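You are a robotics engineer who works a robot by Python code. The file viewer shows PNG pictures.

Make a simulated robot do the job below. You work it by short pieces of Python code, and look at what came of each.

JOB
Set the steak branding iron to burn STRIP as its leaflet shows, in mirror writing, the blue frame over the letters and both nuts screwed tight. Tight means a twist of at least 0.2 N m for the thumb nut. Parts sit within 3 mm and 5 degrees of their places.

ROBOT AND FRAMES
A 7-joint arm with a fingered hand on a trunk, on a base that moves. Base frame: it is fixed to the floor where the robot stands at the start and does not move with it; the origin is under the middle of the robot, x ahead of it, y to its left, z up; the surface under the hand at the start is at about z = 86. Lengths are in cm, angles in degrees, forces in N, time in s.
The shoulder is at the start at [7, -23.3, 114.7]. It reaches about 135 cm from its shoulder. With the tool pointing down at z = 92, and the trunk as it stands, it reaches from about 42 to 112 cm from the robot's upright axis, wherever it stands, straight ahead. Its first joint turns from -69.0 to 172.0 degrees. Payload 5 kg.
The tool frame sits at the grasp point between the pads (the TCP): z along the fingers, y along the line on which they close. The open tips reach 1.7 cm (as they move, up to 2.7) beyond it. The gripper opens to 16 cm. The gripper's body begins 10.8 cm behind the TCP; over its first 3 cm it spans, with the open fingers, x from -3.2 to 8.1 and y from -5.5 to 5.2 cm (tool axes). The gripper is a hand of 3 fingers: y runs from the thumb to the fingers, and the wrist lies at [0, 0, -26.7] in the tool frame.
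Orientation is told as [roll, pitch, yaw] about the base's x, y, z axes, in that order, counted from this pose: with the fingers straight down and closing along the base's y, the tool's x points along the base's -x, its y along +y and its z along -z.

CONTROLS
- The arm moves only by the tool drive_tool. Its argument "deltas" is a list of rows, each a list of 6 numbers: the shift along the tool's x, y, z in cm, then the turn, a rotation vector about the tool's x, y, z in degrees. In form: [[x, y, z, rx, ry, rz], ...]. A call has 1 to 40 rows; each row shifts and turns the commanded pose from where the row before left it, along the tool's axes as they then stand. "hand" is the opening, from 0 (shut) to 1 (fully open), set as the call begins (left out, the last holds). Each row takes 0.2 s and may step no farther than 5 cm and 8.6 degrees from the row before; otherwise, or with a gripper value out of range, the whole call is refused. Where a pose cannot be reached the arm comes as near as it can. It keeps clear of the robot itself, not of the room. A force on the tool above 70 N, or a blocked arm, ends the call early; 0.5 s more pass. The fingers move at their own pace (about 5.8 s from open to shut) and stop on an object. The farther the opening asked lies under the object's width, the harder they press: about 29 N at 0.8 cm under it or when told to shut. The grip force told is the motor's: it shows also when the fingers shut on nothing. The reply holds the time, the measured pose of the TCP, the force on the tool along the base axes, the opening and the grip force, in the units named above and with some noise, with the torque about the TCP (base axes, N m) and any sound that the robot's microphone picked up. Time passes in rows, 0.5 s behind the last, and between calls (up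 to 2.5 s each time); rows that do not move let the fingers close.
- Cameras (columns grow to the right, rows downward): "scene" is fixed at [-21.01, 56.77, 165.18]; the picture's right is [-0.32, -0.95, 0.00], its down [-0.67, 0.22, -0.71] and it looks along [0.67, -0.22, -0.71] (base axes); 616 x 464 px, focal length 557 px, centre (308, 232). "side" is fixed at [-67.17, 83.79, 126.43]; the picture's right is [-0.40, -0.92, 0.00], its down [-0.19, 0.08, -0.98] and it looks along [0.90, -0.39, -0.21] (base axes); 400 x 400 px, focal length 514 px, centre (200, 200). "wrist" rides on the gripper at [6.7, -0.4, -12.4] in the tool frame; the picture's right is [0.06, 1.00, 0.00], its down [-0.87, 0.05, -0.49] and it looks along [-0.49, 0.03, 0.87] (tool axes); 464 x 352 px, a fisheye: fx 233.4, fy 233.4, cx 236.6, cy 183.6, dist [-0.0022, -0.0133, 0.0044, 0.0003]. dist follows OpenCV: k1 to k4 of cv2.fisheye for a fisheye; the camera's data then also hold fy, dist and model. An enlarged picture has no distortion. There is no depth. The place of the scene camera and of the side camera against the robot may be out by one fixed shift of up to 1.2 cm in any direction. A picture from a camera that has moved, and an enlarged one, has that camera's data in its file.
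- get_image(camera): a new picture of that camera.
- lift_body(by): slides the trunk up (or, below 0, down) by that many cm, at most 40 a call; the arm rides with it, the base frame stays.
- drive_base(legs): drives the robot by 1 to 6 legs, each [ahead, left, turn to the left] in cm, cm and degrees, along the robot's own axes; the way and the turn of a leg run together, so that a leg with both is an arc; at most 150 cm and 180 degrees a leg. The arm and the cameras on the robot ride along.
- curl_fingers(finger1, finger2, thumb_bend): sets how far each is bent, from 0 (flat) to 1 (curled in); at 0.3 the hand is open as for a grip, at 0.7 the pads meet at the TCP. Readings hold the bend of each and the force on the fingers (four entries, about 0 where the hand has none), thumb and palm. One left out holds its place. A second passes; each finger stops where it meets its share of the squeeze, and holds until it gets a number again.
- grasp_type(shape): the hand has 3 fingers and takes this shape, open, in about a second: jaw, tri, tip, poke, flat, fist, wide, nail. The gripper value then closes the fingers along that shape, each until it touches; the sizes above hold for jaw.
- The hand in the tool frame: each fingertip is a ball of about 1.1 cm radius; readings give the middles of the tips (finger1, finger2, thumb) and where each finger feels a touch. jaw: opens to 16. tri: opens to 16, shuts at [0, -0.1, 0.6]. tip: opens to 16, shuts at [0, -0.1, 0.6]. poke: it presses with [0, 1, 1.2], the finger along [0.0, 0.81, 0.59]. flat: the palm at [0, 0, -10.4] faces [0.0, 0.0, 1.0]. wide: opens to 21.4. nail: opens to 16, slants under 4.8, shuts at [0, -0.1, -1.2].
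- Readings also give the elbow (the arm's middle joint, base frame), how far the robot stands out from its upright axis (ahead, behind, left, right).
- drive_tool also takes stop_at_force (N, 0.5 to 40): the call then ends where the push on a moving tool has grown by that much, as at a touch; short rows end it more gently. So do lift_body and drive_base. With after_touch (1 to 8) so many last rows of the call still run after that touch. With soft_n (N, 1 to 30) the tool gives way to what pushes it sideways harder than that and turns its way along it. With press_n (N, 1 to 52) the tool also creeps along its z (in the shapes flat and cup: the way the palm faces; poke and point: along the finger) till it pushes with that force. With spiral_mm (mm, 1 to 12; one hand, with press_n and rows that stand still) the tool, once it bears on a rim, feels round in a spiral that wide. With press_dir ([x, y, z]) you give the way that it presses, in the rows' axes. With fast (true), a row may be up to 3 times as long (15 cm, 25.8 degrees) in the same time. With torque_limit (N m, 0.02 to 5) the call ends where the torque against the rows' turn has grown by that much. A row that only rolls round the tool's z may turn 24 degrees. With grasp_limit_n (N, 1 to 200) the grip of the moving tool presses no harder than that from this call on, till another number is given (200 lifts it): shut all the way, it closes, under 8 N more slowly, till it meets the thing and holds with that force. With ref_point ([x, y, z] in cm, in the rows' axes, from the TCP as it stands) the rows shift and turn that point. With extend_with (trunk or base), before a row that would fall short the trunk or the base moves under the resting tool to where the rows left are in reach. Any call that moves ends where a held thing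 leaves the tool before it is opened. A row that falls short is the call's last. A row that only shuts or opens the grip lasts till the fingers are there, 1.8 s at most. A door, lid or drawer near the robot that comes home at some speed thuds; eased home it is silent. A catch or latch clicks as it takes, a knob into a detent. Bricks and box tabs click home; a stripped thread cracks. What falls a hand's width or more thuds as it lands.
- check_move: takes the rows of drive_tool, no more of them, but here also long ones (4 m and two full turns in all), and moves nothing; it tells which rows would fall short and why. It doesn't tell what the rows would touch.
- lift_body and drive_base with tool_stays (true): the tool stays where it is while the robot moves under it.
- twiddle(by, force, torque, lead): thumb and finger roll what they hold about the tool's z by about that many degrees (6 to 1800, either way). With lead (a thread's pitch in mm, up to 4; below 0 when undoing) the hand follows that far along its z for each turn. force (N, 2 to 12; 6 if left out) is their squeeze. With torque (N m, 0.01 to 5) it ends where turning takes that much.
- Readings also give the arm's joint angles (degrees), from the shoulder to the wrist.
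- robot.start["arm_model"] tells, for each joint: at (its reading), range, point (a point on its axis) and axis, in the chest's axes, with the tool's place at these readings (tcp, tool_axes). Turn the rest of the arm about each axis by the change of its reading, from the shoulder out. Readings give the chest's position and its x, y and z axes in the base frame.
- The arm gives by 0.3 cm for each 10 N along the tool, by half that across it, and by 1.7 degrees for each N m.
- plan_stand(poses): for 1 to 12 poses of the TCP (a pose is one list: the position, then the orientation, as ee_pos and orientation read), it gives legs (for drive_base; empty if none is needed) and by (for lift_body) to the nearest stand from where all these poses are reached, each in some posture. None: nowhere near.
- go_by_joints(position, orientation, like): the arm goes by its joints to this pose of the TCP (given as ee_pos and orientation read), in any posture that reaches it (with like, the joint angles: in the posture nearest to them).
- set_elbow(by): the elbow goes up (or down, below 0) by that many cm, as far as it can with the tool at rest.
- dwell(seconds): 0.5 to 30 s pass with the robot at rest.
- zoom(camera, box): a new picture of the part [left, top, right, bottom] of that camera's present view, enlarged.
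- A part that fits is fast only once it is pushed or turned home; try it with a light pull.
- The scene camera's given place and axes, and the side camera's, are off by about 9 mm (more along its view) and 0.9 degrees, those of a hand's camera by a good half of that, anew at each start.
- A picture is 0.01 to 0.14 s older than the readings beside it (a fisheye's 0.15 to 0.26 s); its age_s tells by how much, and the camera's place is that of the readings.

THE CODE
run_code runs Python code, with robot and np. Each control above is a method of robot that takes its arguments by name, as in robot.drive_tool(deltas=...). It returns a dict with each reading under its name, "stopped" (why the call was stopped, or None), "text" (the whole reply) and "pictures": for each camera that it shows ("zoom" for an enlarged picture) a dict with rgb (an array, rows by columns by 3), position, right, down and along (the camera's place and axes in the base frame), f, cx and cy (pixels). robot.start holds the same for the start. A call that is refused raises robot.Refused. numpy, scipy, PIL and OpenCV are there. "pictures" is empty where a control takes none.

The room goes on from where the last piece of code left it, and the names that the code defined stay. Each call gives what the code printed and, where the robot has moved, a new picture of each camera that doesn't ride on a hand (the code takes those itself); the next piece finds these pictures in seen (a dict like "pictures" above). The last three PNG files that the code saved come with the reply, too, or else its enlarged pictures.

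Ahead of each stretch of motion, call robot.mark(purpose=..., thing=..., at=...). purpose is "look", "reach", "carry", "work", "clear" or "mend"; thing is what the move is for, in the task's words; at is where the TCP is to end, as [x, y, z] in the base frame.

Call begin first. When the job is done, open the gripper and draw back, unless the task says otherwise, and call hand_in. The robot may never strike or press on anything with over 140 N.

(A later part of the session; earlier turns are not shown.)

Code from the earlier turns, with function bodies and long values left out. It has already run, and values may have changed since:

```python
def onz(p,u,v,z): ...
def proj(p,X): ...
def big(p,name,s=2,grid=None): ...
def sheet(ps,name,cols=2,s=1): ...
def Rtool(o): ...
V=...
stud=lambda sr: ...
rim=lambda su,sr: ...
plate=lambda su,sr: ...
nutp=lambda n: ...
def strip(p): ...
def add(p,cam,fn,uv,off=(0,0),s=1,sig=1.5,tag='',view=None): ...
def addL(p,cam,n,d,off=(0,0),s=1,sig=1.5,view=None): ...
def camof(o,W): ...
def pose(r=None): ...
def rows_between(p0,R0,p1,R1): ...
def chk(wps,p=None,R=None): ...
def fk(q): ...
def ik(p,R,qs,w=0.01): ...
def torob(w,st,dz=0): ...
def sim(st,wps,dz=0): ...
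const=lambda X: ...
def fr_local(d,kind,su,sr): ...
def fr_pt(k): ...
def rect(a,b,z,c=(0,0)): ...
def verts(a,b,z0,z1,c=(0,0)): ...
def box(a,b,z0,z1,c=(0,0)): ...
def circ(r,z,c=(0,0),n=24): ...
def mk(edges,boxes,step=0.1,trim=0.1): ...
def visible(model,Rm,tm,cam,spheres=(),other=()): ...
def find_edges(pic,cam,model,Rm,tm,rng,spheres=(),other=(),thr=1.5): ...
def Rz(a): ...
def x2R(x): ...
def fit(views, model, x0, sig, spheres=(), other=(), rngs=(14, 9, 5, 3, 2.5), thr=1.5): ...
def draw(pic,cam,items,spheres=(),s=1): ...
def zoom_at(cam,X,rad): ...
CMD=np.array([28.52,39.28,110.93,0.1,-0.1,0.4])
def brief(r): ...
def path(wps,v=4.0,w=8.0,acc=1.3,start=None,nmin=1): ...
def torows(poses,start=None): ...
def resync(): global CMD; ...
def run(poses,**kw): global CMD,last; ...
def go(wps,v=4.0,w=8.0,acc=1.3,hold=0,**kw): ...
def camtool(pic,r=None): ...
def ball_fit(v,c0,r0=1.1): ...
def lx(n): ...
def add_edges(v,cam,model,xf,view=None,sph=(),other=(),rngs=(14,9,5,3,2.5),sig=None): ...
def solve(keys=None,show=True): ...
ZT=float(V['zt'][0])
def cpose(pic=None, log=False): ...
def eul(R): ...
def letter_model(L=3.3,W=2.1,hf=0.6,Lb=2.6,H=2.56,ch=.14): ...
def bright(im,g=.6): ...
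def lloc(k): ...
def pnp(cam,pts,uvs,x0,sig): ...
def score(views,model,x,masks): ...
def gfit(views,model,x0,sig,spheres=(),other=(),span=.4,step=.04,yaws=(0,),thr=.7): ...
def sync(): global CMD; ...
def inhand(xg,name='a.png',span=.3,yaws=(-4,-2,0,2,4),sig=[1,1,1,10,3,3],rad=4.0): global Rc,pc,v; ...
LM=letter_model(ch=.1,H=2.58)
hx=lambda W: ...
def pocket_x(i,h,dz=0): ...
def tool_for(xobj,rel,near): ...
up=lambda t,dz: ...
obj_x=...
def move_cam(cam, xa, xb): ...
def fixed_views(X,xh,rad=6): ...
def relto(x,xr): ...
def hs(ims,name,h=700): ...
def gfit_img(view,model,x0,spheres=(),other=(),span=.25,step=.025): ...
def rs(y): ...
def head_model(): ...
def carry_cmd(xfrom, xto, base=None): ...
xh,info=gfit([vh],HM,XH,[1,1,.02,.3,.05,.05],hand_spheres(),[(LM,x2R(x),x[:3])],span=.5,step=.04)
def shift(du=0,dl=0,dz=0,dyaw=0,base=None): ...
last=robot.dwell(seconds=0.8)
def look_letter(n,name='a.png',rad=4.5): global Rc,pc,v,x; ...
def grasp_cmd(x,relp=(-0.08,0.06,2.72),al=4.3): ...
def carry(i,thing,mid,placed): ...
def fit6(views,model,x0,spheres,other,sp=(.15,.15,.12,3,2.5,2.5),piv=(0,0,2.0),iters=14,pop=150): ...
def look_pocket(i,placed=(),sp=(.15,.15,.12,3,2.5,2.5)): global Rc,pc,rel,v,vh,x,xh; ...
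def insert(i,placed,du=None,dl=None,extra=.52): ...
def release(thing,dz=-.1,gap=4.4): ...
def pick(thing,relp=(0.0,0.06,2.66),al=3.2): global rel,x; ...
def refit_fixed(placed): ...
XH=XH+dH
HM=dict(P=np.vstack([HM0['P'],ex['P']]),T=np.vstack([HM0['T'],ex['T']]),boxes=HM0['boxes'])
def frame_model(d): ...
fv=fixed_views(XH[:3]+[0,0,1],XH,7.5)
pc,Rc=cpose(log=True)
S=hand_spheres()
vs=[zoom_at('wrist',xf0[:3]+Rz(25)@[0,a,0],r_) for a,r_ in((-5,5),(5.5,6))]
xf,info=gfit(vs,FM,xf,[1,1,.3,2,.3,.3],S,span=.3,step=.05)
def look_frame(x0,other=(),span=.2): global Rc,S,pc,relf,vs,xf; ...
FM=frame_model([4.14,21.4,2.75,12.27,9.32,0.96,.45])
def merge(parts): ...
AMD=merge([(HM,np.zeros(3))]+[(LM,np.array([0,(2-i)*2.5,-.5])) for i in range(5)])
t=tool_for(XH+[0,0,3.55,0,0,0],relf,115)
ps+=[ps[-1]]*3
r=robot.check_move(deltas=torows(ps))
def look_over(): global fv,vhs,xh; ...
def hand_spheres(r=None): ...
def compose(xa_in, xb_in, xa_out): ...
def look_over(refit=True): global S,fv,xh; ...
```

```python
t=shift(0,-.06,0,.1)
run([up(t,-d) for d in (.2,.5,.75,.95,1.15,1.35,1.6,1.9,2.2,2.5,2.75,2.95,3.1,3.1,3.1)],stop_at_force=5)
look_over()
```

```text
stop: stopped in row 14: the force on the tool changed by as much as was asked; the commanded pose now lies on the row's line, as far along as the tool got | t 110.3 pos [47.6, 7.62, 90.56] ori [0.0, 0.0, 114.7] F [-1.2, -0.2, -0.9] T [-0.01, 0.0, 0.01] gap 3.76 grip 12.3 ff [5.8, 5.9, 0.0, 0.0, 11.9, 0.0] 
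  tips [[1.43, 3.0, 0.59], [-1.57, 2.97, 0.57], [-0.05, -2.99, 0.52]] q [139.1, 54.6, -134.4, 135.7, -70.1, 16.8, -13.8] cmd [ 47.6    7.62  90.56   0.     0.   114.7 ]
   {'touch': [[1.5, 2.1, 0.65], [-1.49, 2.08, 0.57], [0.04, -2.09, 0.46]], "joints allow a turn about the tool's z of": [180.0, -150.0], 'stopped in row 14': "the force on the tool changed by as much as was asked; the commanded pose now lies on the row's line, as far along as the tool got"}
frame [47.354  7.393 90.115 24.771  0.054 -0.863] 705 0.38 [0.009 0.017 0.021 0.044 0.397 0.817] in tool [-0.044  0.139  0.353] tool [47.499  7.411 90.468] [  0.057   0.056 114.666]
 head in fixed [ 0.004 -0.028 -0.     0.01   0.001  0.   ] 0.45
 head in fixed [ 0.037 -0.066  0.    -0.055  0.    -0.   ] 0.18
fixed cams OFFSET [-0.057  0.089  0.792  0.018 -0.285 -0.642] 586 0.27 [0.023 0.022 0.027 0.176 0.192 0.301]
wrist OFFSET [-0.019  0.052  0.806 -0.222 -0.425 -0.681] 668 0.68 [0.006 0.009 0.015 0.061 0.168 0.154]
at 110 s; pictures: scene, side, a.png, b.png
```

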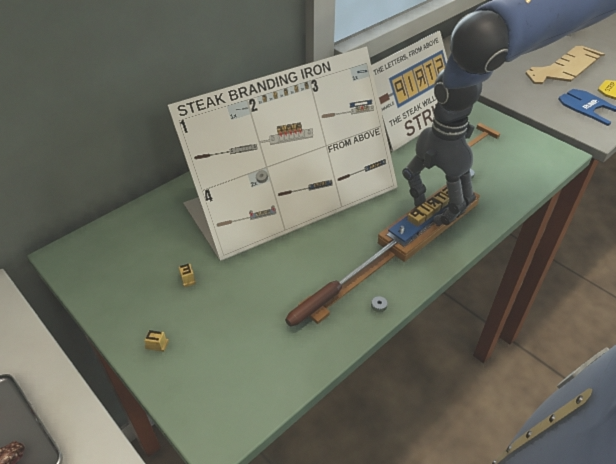

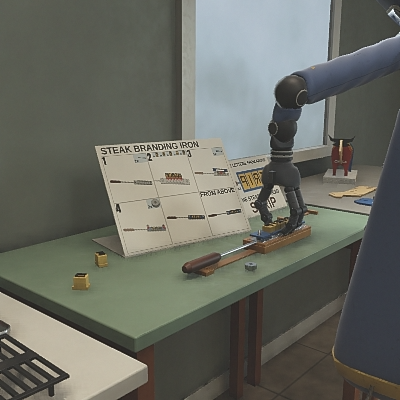

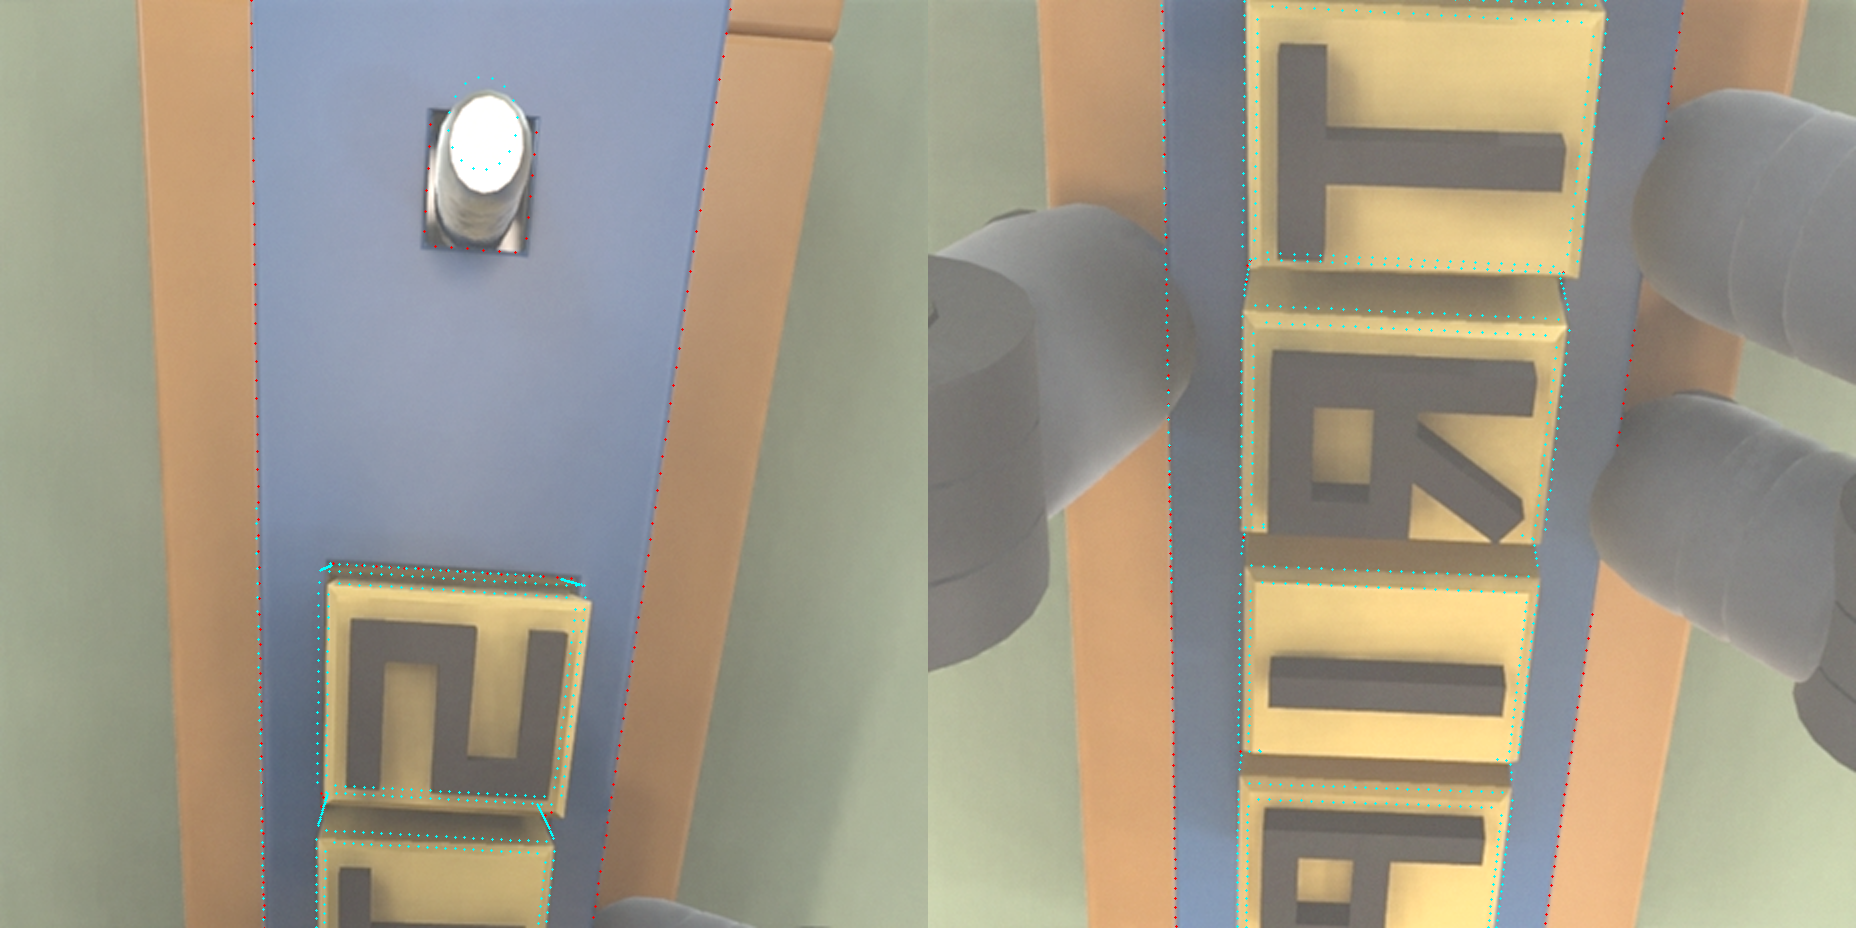

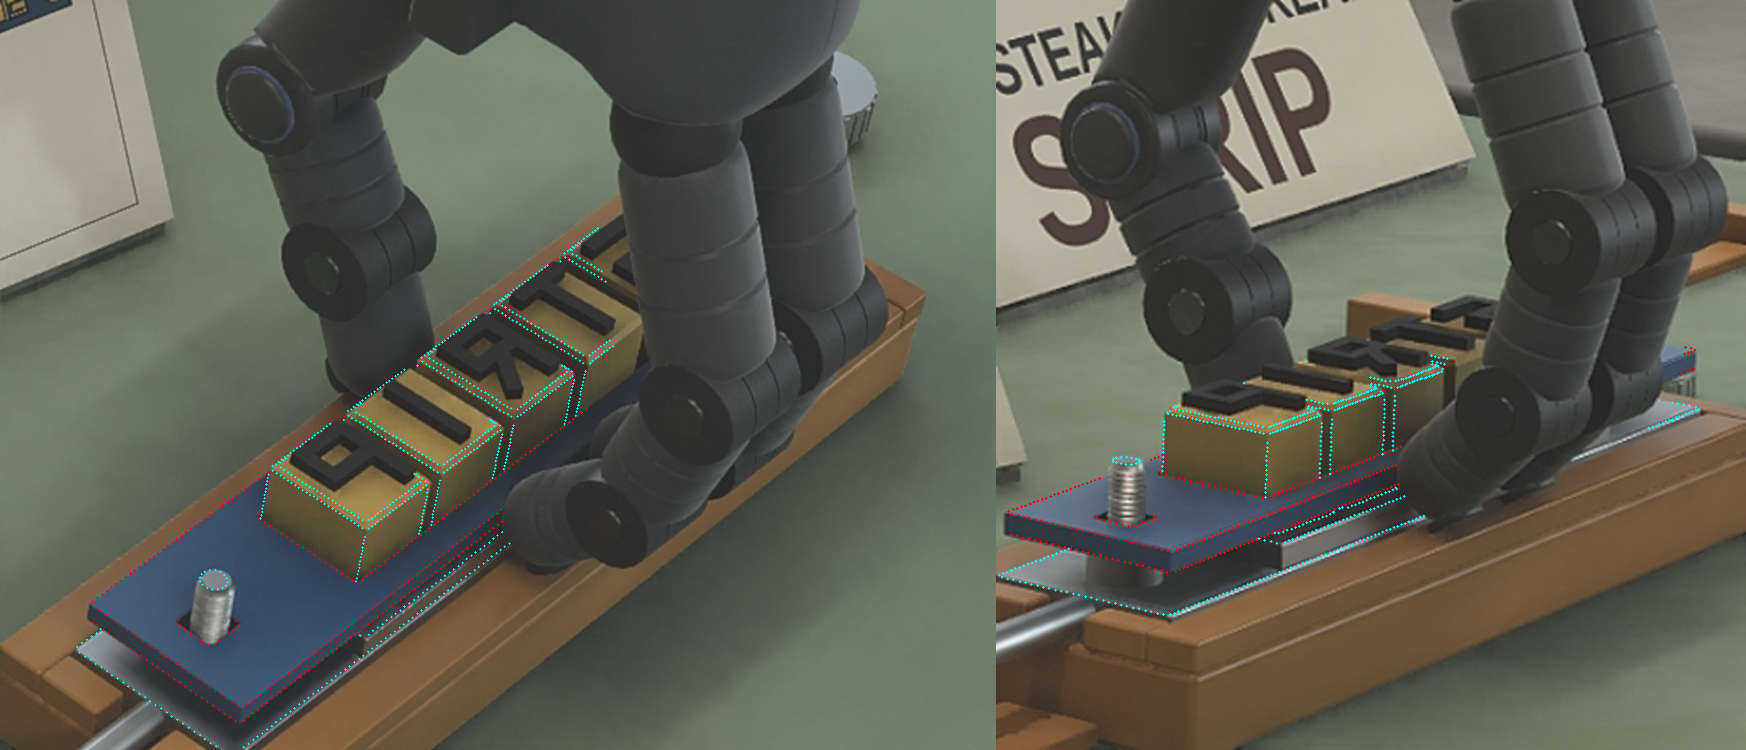

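```python
release('blue frame',dz=0.03,gap=5.2)
robot.mark(purpose='reach',thing='thumb nut for the far stud',at=[58.3,-7.0,88.1])
a=up(CMD,4.2);hov=np.array([58.3,-7.05,91.3,0,0,135.])
ps=list(path([up(CMD,3.2),up(CMD,4.6)+[3,-3,0,0,0,3],hov+[-1.2,1.8,1.9,0,0,-2],hov],v=3.5,acc=1.0));ps+=[ps[-1]]*3
print(np.array(ps)[:5,:3])
run(ps,hand=4.9/16)
pc,Rc=cpose(log=True);S=hand_spheres()
xn0=np.array([58.1,-7.2,ZT+1.35,0,0,0])
vn=zoom_at('wrist',xn0[:3],3.2);big(vn[0],'a.png',2)
fv=fixed_views(XH[:3]+[0,0,.5],XH,8.3);hs([draw(*f,[(FM,XH+[0,0,.55,0,0,0]),(dict(AMD,P=AMD['P'][:1],T=AMD['T'][:1]),XH)],(),2) for f in fv],'b.png',750)
vsA=zoom_at('side',[*V['nutA'],ZT+.7],2.2);big(vsA[0],'c.png',2)
```

```text
stop: None | t 111.7 pos [47.61, 7.6, 90.61] ori [0.0, 0.0, 114.7] F [-0.4, 0.5, -0.6] T [0.0, 0.03, -0.01] gap 5.16 grip 0.0 ff [0.1, 0.1, 0.0, 0.1, 0.1, 0.1] 
  tips [[1.47, 3.75, 0.56], [-1.56, 3.7, 0.68], [-0.02, -3.82, 0.46]] q [139.1, 54.6, -134.4, 135.7, -70.2, 16.8, -13.8] cmd [ 47.6    7.62  90.59   0.     0.   114.7 ]
   {"joints allow a turn about the tool's z of": [180.0, -150.0]}
[[47.6    7.62  91.258]
 [47.6    7.62  92.879]
 [48.563  6.716 94.68 ]
 [50.829  4.342 95.188]
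 [52.784  1.648 94.978]]
stop: None | t 114.4 pos [58.15, -7.16, 91.23] ori [0.1, -0.2, 135.0] F [0.4, -0.2, -0.2] T [-0.02, 0.01, -0.01] gap 4.85 grip 0.1 ff [0.0, 0.0, 0.0, 0.0, 0.0, 0.1] 
  tips [[1.52, 3.49, 0.65], [-1.51, 3.47, 0.74], [-0.04, -3.69, 0.46]] q [148.4, 69.1, -144.1, 123.2, -82.3, 16.0, -61.5] cmd [ 58.3   -7.05  91.3    0.     0.   135.  ]
   {'mean force': [0.02, 0.02, -0.39], "joints allow a turn about the tool's z of": [230.0, -110.0]}
at 114 s; pictures: scene, side, a.png, b.png, c.png
```

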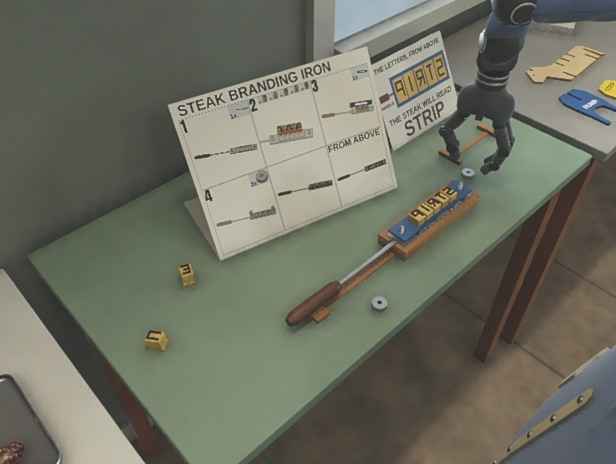

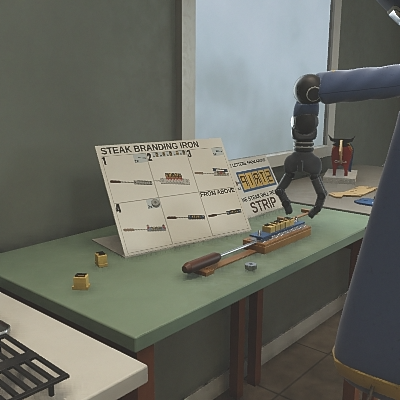

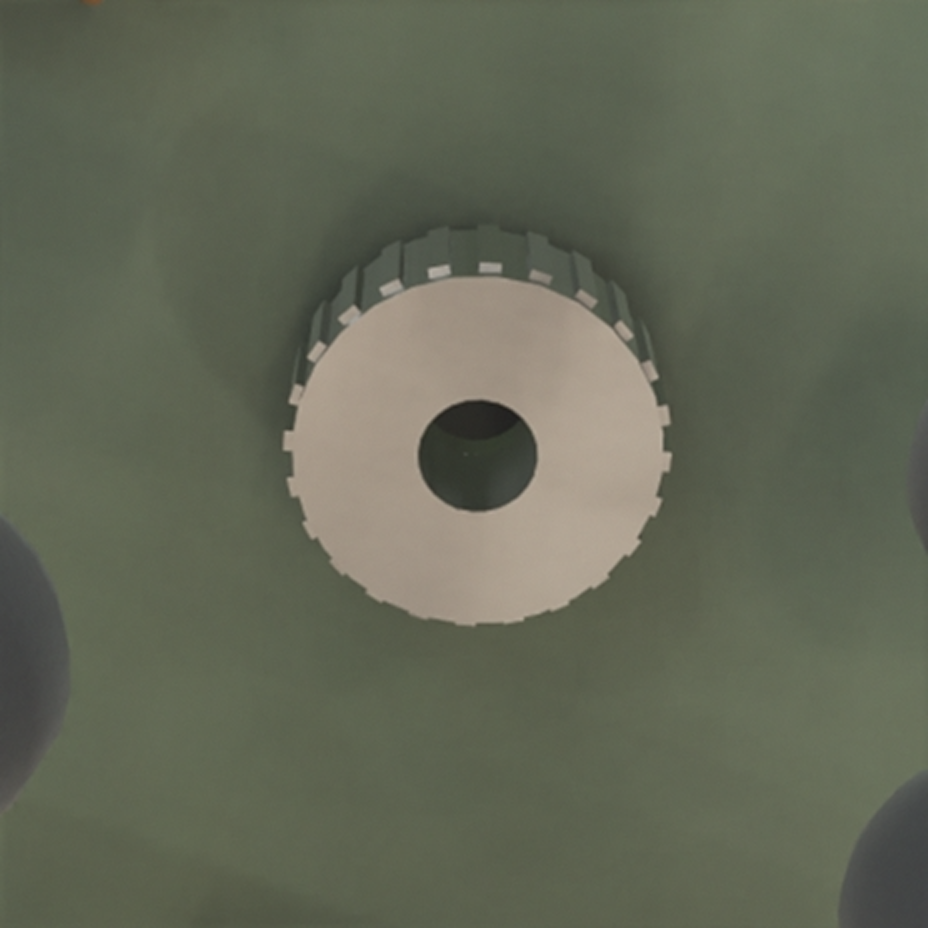

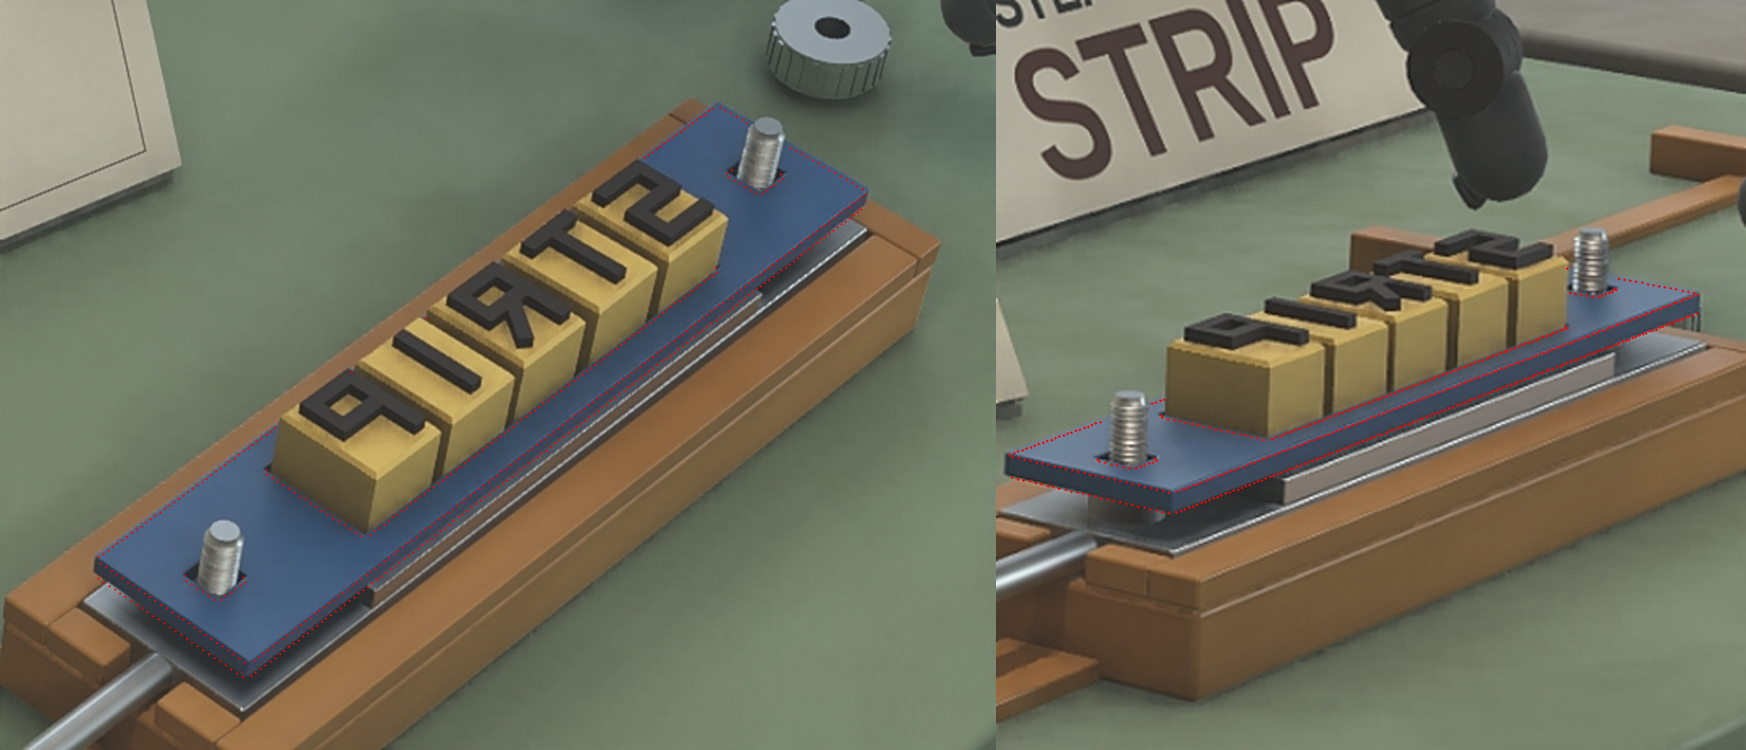

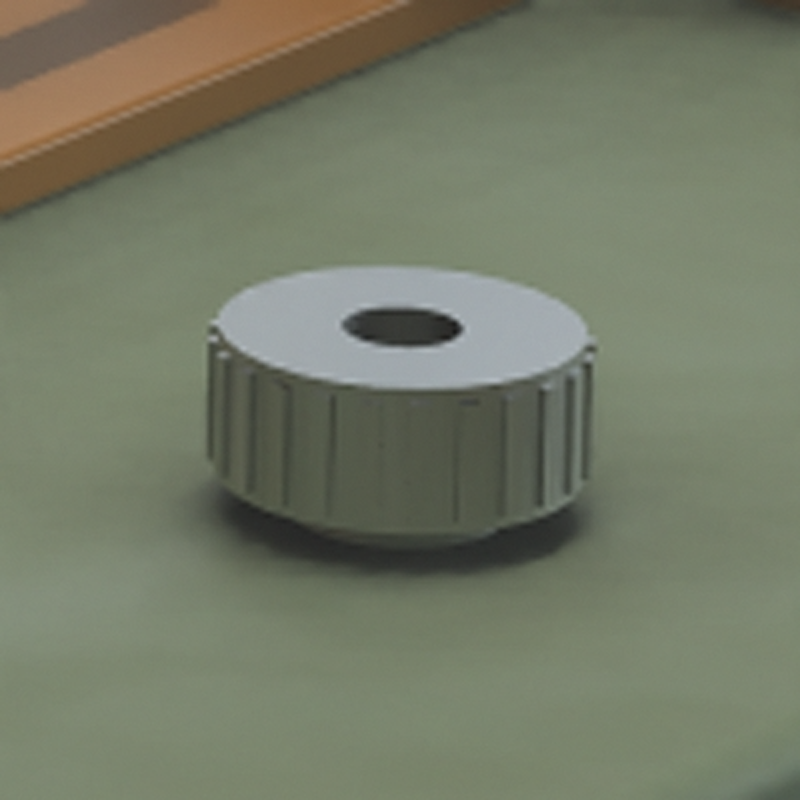

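```python
a=onz(vn[1],293/2,455/2,ZT+1.32);b=onz(vn[1],663/2,450/2,ZT+1.32);c_=onz(vn[1],418/2,455/2,ZT+1.32);d_=onz(vn[1],538/2,455/2,ZT+1.32)
print(np.linalg.norm(a-b),np.linalg.norm(c_-d_));xn=np.r_[onz(vn[1],478/2,456/2,ZT+1.32),0,0,0];print(xn,Rc.T@(xn[:3]-pc),pc,eul(Rc))
dA=np.linalg.norm(np.r_[V['nutA'],ZT+1]-vsA[1]['position']);e0=onz(vsA[1],215/2,327/2,ZT+1.32);e1=onz(vsA[1],589/2,330/2,ZT+1.32);print(np.linalg.norm(e0-e1))
print(proj(vsA[1],onz(vsA[1],402/2,327/2,ZT+1.32)-[0,0,1.32])*2)
```

```text
2.6403468013744154 0.856783875613159
[58.142 -7.378 87.499  0.     0.     0.   ] [0.156 0.156 3.782] [58.159 -7.154 91.281] [  0.212  -0.149 134.901]
2.703436872152541
[[397.464 500.005]]
at 114 s; pictures: none, as the robot has not moved
```

```python
NM=mk(circ(1.32,0,n=48)+circ(.428,0,n=24),[])
t=CMD.copy();t[:3]+=xn[:3]-pc-Rtool([0,0,135])@[0,0.33,0];t[2]=88.05
ps=list(path([up(t,2.0),up(t,.35)],v=1.0,acc=.55))+[up(t,d) for d in(.2,.08,-.03,-.14,-.25)]
run(ps,hand=3.7/16,stop_at_force=2.5)
def look_nut(x0,name='a.png',rad=4.2,sig=(1,1,.1,.001,.5,.5),span=.4):
    global pc,Rc,S,vn,xn,reln
    pc,Rc=cpose(log=True);S=hand_spheres()
    if x0 is None: x0=obj_x(reln,pc,Rc)
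    vn=zoom_at('wrist',x0[:3],rad)
    xn,info=gfit([vn],NM,x0,sig,[(c,r*.9) for c,r in S],span=span);reln=(Rc.T@(xn[:3]-pc),Rc.T@x2R(xn))
    print('nut',xn,info['n'],info['med'],info['sd'],'in tool',reln[0],'tool',pc,eul(Rc))
    sheet([draw(dict(vn[0],rgb=bright(vn[0]['rgb'],.9)),vn[1],[(NM,xn)],(),2)],name,1)
look_nut(xn)
hs([zoom_at(n,xn[:3],4.5)[0]['rgb'] for n in('scene',)],'b.png',650)
```

```text
stop: stopped in row 10: the force on the tool changed by as much as was asked; the commanded pose now lies on the row's line, as far along as the tool got | t 117.4 pos [58.32, -7.25, 87.89] ori [0.0, -0.2, 135.0] F [-0.2, 0.1, 2.0] T [0.03, -0.03, -0.02] gap 3.5 grip 0.0 ff [0.5, 0.1, 0.1, 0.0, 1.3, 0.0] 
  tips [[1.47, 2.87, 0.75], [-1.53, 2.86, 0.66], [-0.01, -2.98, 0.5]] q [145.8, 69.3, -145.6, 123.1, -79.3, 13.2, -61.4] cmd [ 58.32  -7.25  87.89   0.    -0.2  135.  ]
   {'touch': [[1.9, 2.8, 1.87], None, [0.35, -3.37, 1.93]], "joints allow a turn about the tool's z of": [230.0, -110.0], 'stopped in row 10': "the force on the tool changed by as much as was asked; the commanded pose now lies on the row's line, as far along as the tool got"}
nut [58.06  -7.383 87.561  0.     0.06   0.071] 70 0.21 [0.031 0.026 0.071 0.001 0.486 0.483] in tool [-0.094  0.381  0.421] tool [58.398 -7.182 87.98 ] [  0.081  -0.258 134.929]
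at 117 s; pictures: scene, side, a.png, b.png
```

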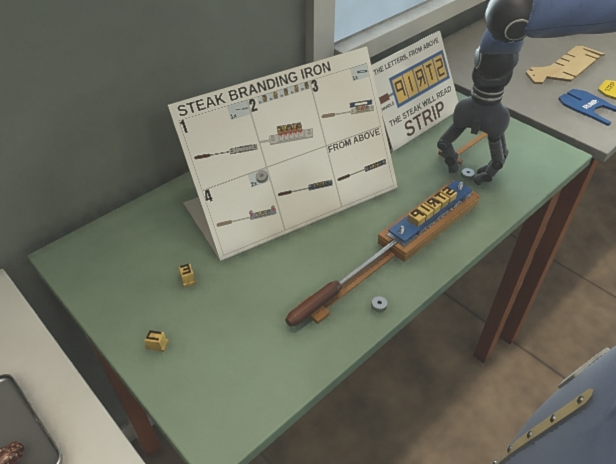

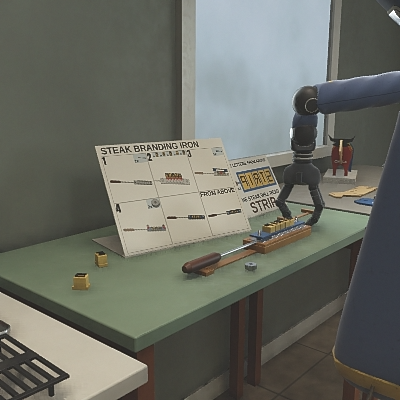

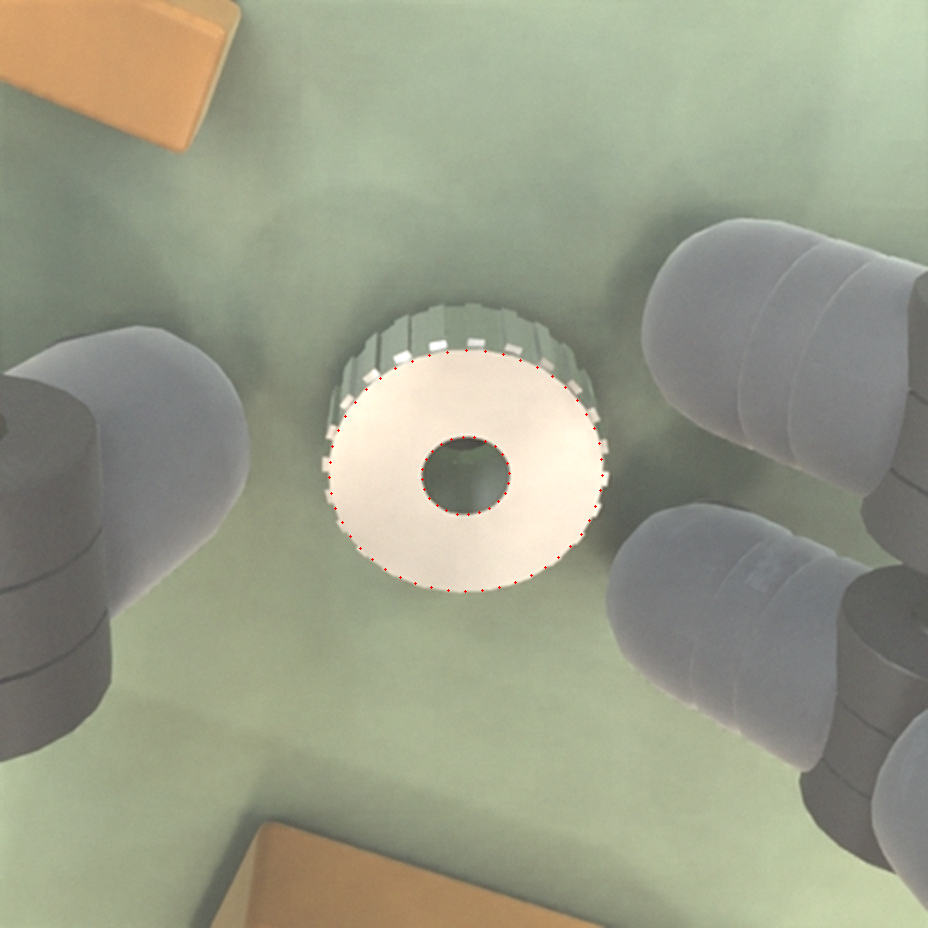

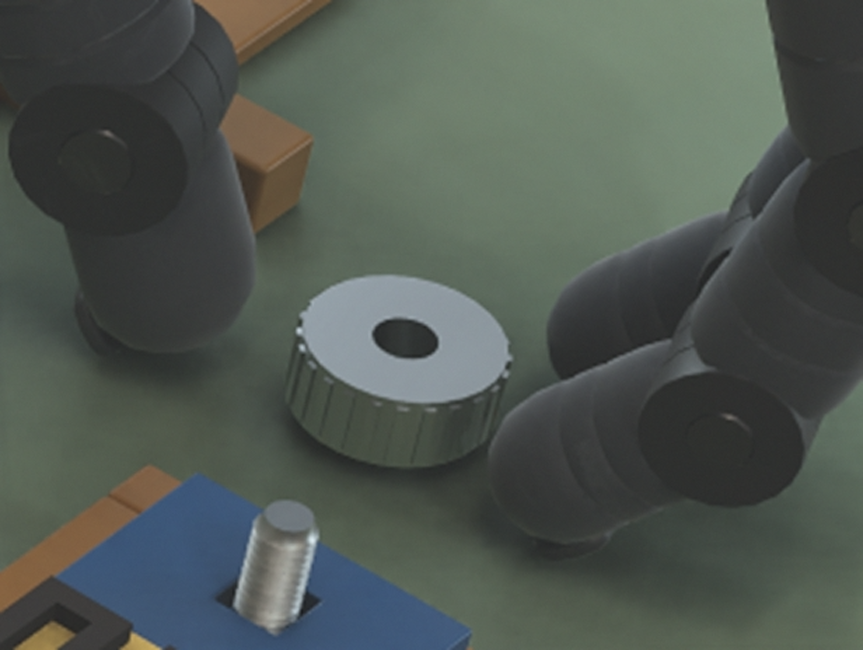

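```python
t=CMD.copy();t[:3]+=Rc@[-.07,0,-.03]
run([t]*7,hand=0,grasp_limit_n=7)
look_nut(xn,sig=(1,1,.2,.001,4,4))
hs([zoom_at(n,xn[:3],4.5)[0]['rgb'] for n in('scene',)],'b.png',650)
```

```text
stop: None | t 119.8 pos [58.19, -7.04, 87.85] ori [0.0, -0.2, 135.0] F [1.3, 0.4, 0.5] T [0.02, 0.0, 0.0] gap 1.71 grip 6.8 ff [4.1, 3.0, 0.0, 0.0, 7.5, 0.0] 
  tips [[1.53, 1.88, 0.61], [-1.41, 1.74, 0.56], [-0.02, -1.96, 0.53]] q [145.7, 69.2, -145.5, 123.2, -79.3, 13.2, -61.2] cmd [ 58.27  -7.2   87.92   0.    -0.2  135.  ]
   {'mean force': [0.19, 0.2, 0.24], 'touch': [[0.96, 1.28, 0.63], [-0.88, 1.16, 0.67], [-0.09, -1.12, 0.6]], "joints allow a turn about the tool's z of": [230.0, -110.0]}
nut [58.162 -7.28  87.578  0.     0.928 -0.528] 56 0.17 [0.058 0.046 0.139 0.001 2.044 2.224] in tool [0.067 0.38  0.294] tool [58.385 -6.964 87.871] [  0.139  -0.183 134.926]
at 120 s; pictures: scene, side, a.png, b.png
```

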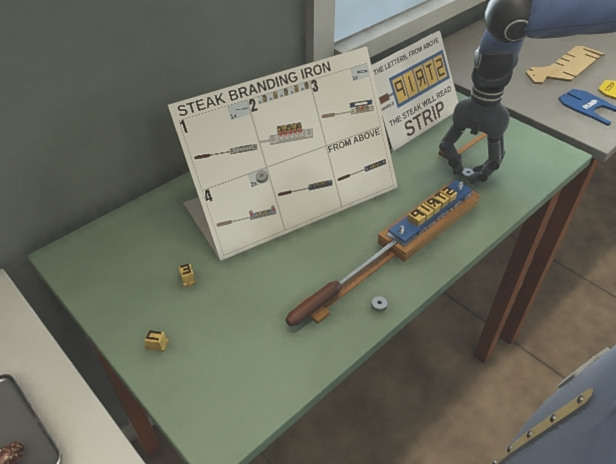

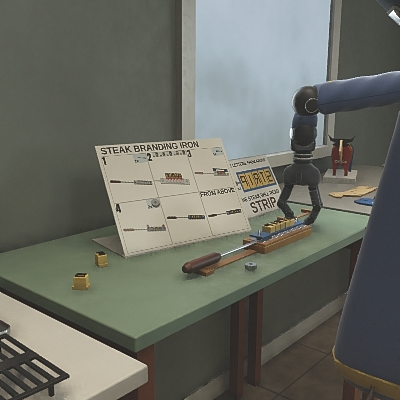

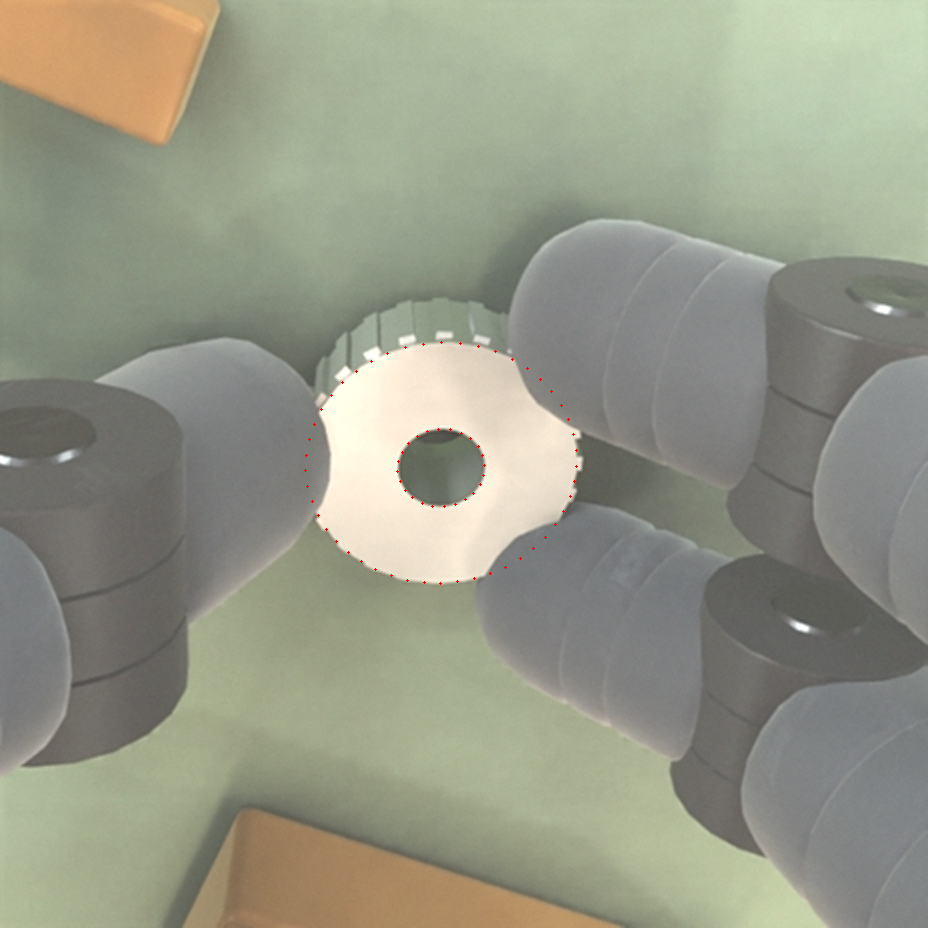

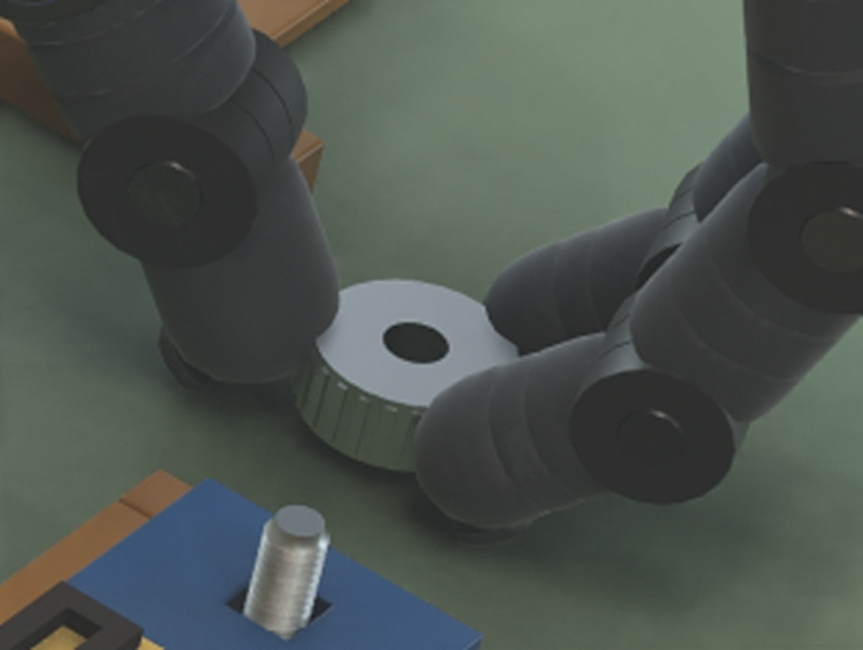

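```python
def stud_top(s,h=None):
    h=XH if h is None else h;return h[:3]+x2R(h)@[0,s*9.36,1.96]
REF={}
for s_ in(1,-1):
    REF[s_]=[zoom_at(n,stud_top(s_)+[0,0,.6],4.0) for n in('scene','side')]
t=np.r_[stud_top(-1)+[0,0,.55]-Rtool([0,0,135])@[0.03,.38,1.77]+[0.05,-.25,-.1],0,0,135.];print(t)
ps=list(path([up(CMD,3.0),up(CMD,6.0)+[-1.5,1.4,0,0,.1,0],t+[1.2,-1.1,1.2,0,0,0],up(t,.5),t],v=2.2,acc=.55));ps+=[ps[-1]]*3
robot.mark(purpose='carry',thing='thumb nut for the far stud',at=[float(a) for a in up(t,-.7)[:3]]);run(ps)
look_nut(None,sig=(1,1,.2,.001,4,4),span=.25)
cur=[zoom_at(n,stud_top(-1)+[0,0,.6],4.0) for n in('scene','side')]
hs([f[0]['rgb'] for f in cur],'b.png',800);hs([f[0]['rgb'] for f in REF[-1]],'c.png',800)
```

```text
[ 51.563  -0.645  93.577   0.      0.    135.   ]
stop: None | t 122.9 pos [51.73, -0.31, 93.36] ori [0.1, 0.1, 134.9] F [-0.1, -0.2, 0.7] T [0.01, -0.02, -0.03] gap 1.71 grip 7.2 ff [4.0, 3.0, 0.1, 0.0, 6.9, 0.0] 
  tips [[1.53, 1.88, 0.61], [-1.41, 1.74, 0.56], [-0.02, -1.96, 0.53]] q [146.9, 63.4, -138.9, 131.8, -78.7, 19.1, -47.5] cmd [ 51.56  -0.64  93.58   0.     0.   135.  ]
   {'mean force': [-0.09, -0.04, -0.2], 'touch': [[0.96, 1.28, 0.61], [-0.82, 1.15, 0.6], [-0.02, -1.0, 0.47]], "joints allow a turn about the tool's z of": [220.0, -120.0]}
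nut [51.503 -0.764 93.135 -0.007  1.003 -1.12 ] 54 0.15 [0.057 0.047 0.14  0.001 2.078 2.24 ] in tool [0.071 0.377 0.299] tool [51.72  -0.448 93.434] [  0.081   0.117 134.922]
at 123 s; pictures: scene, side, a.png, b.png, c.png
```

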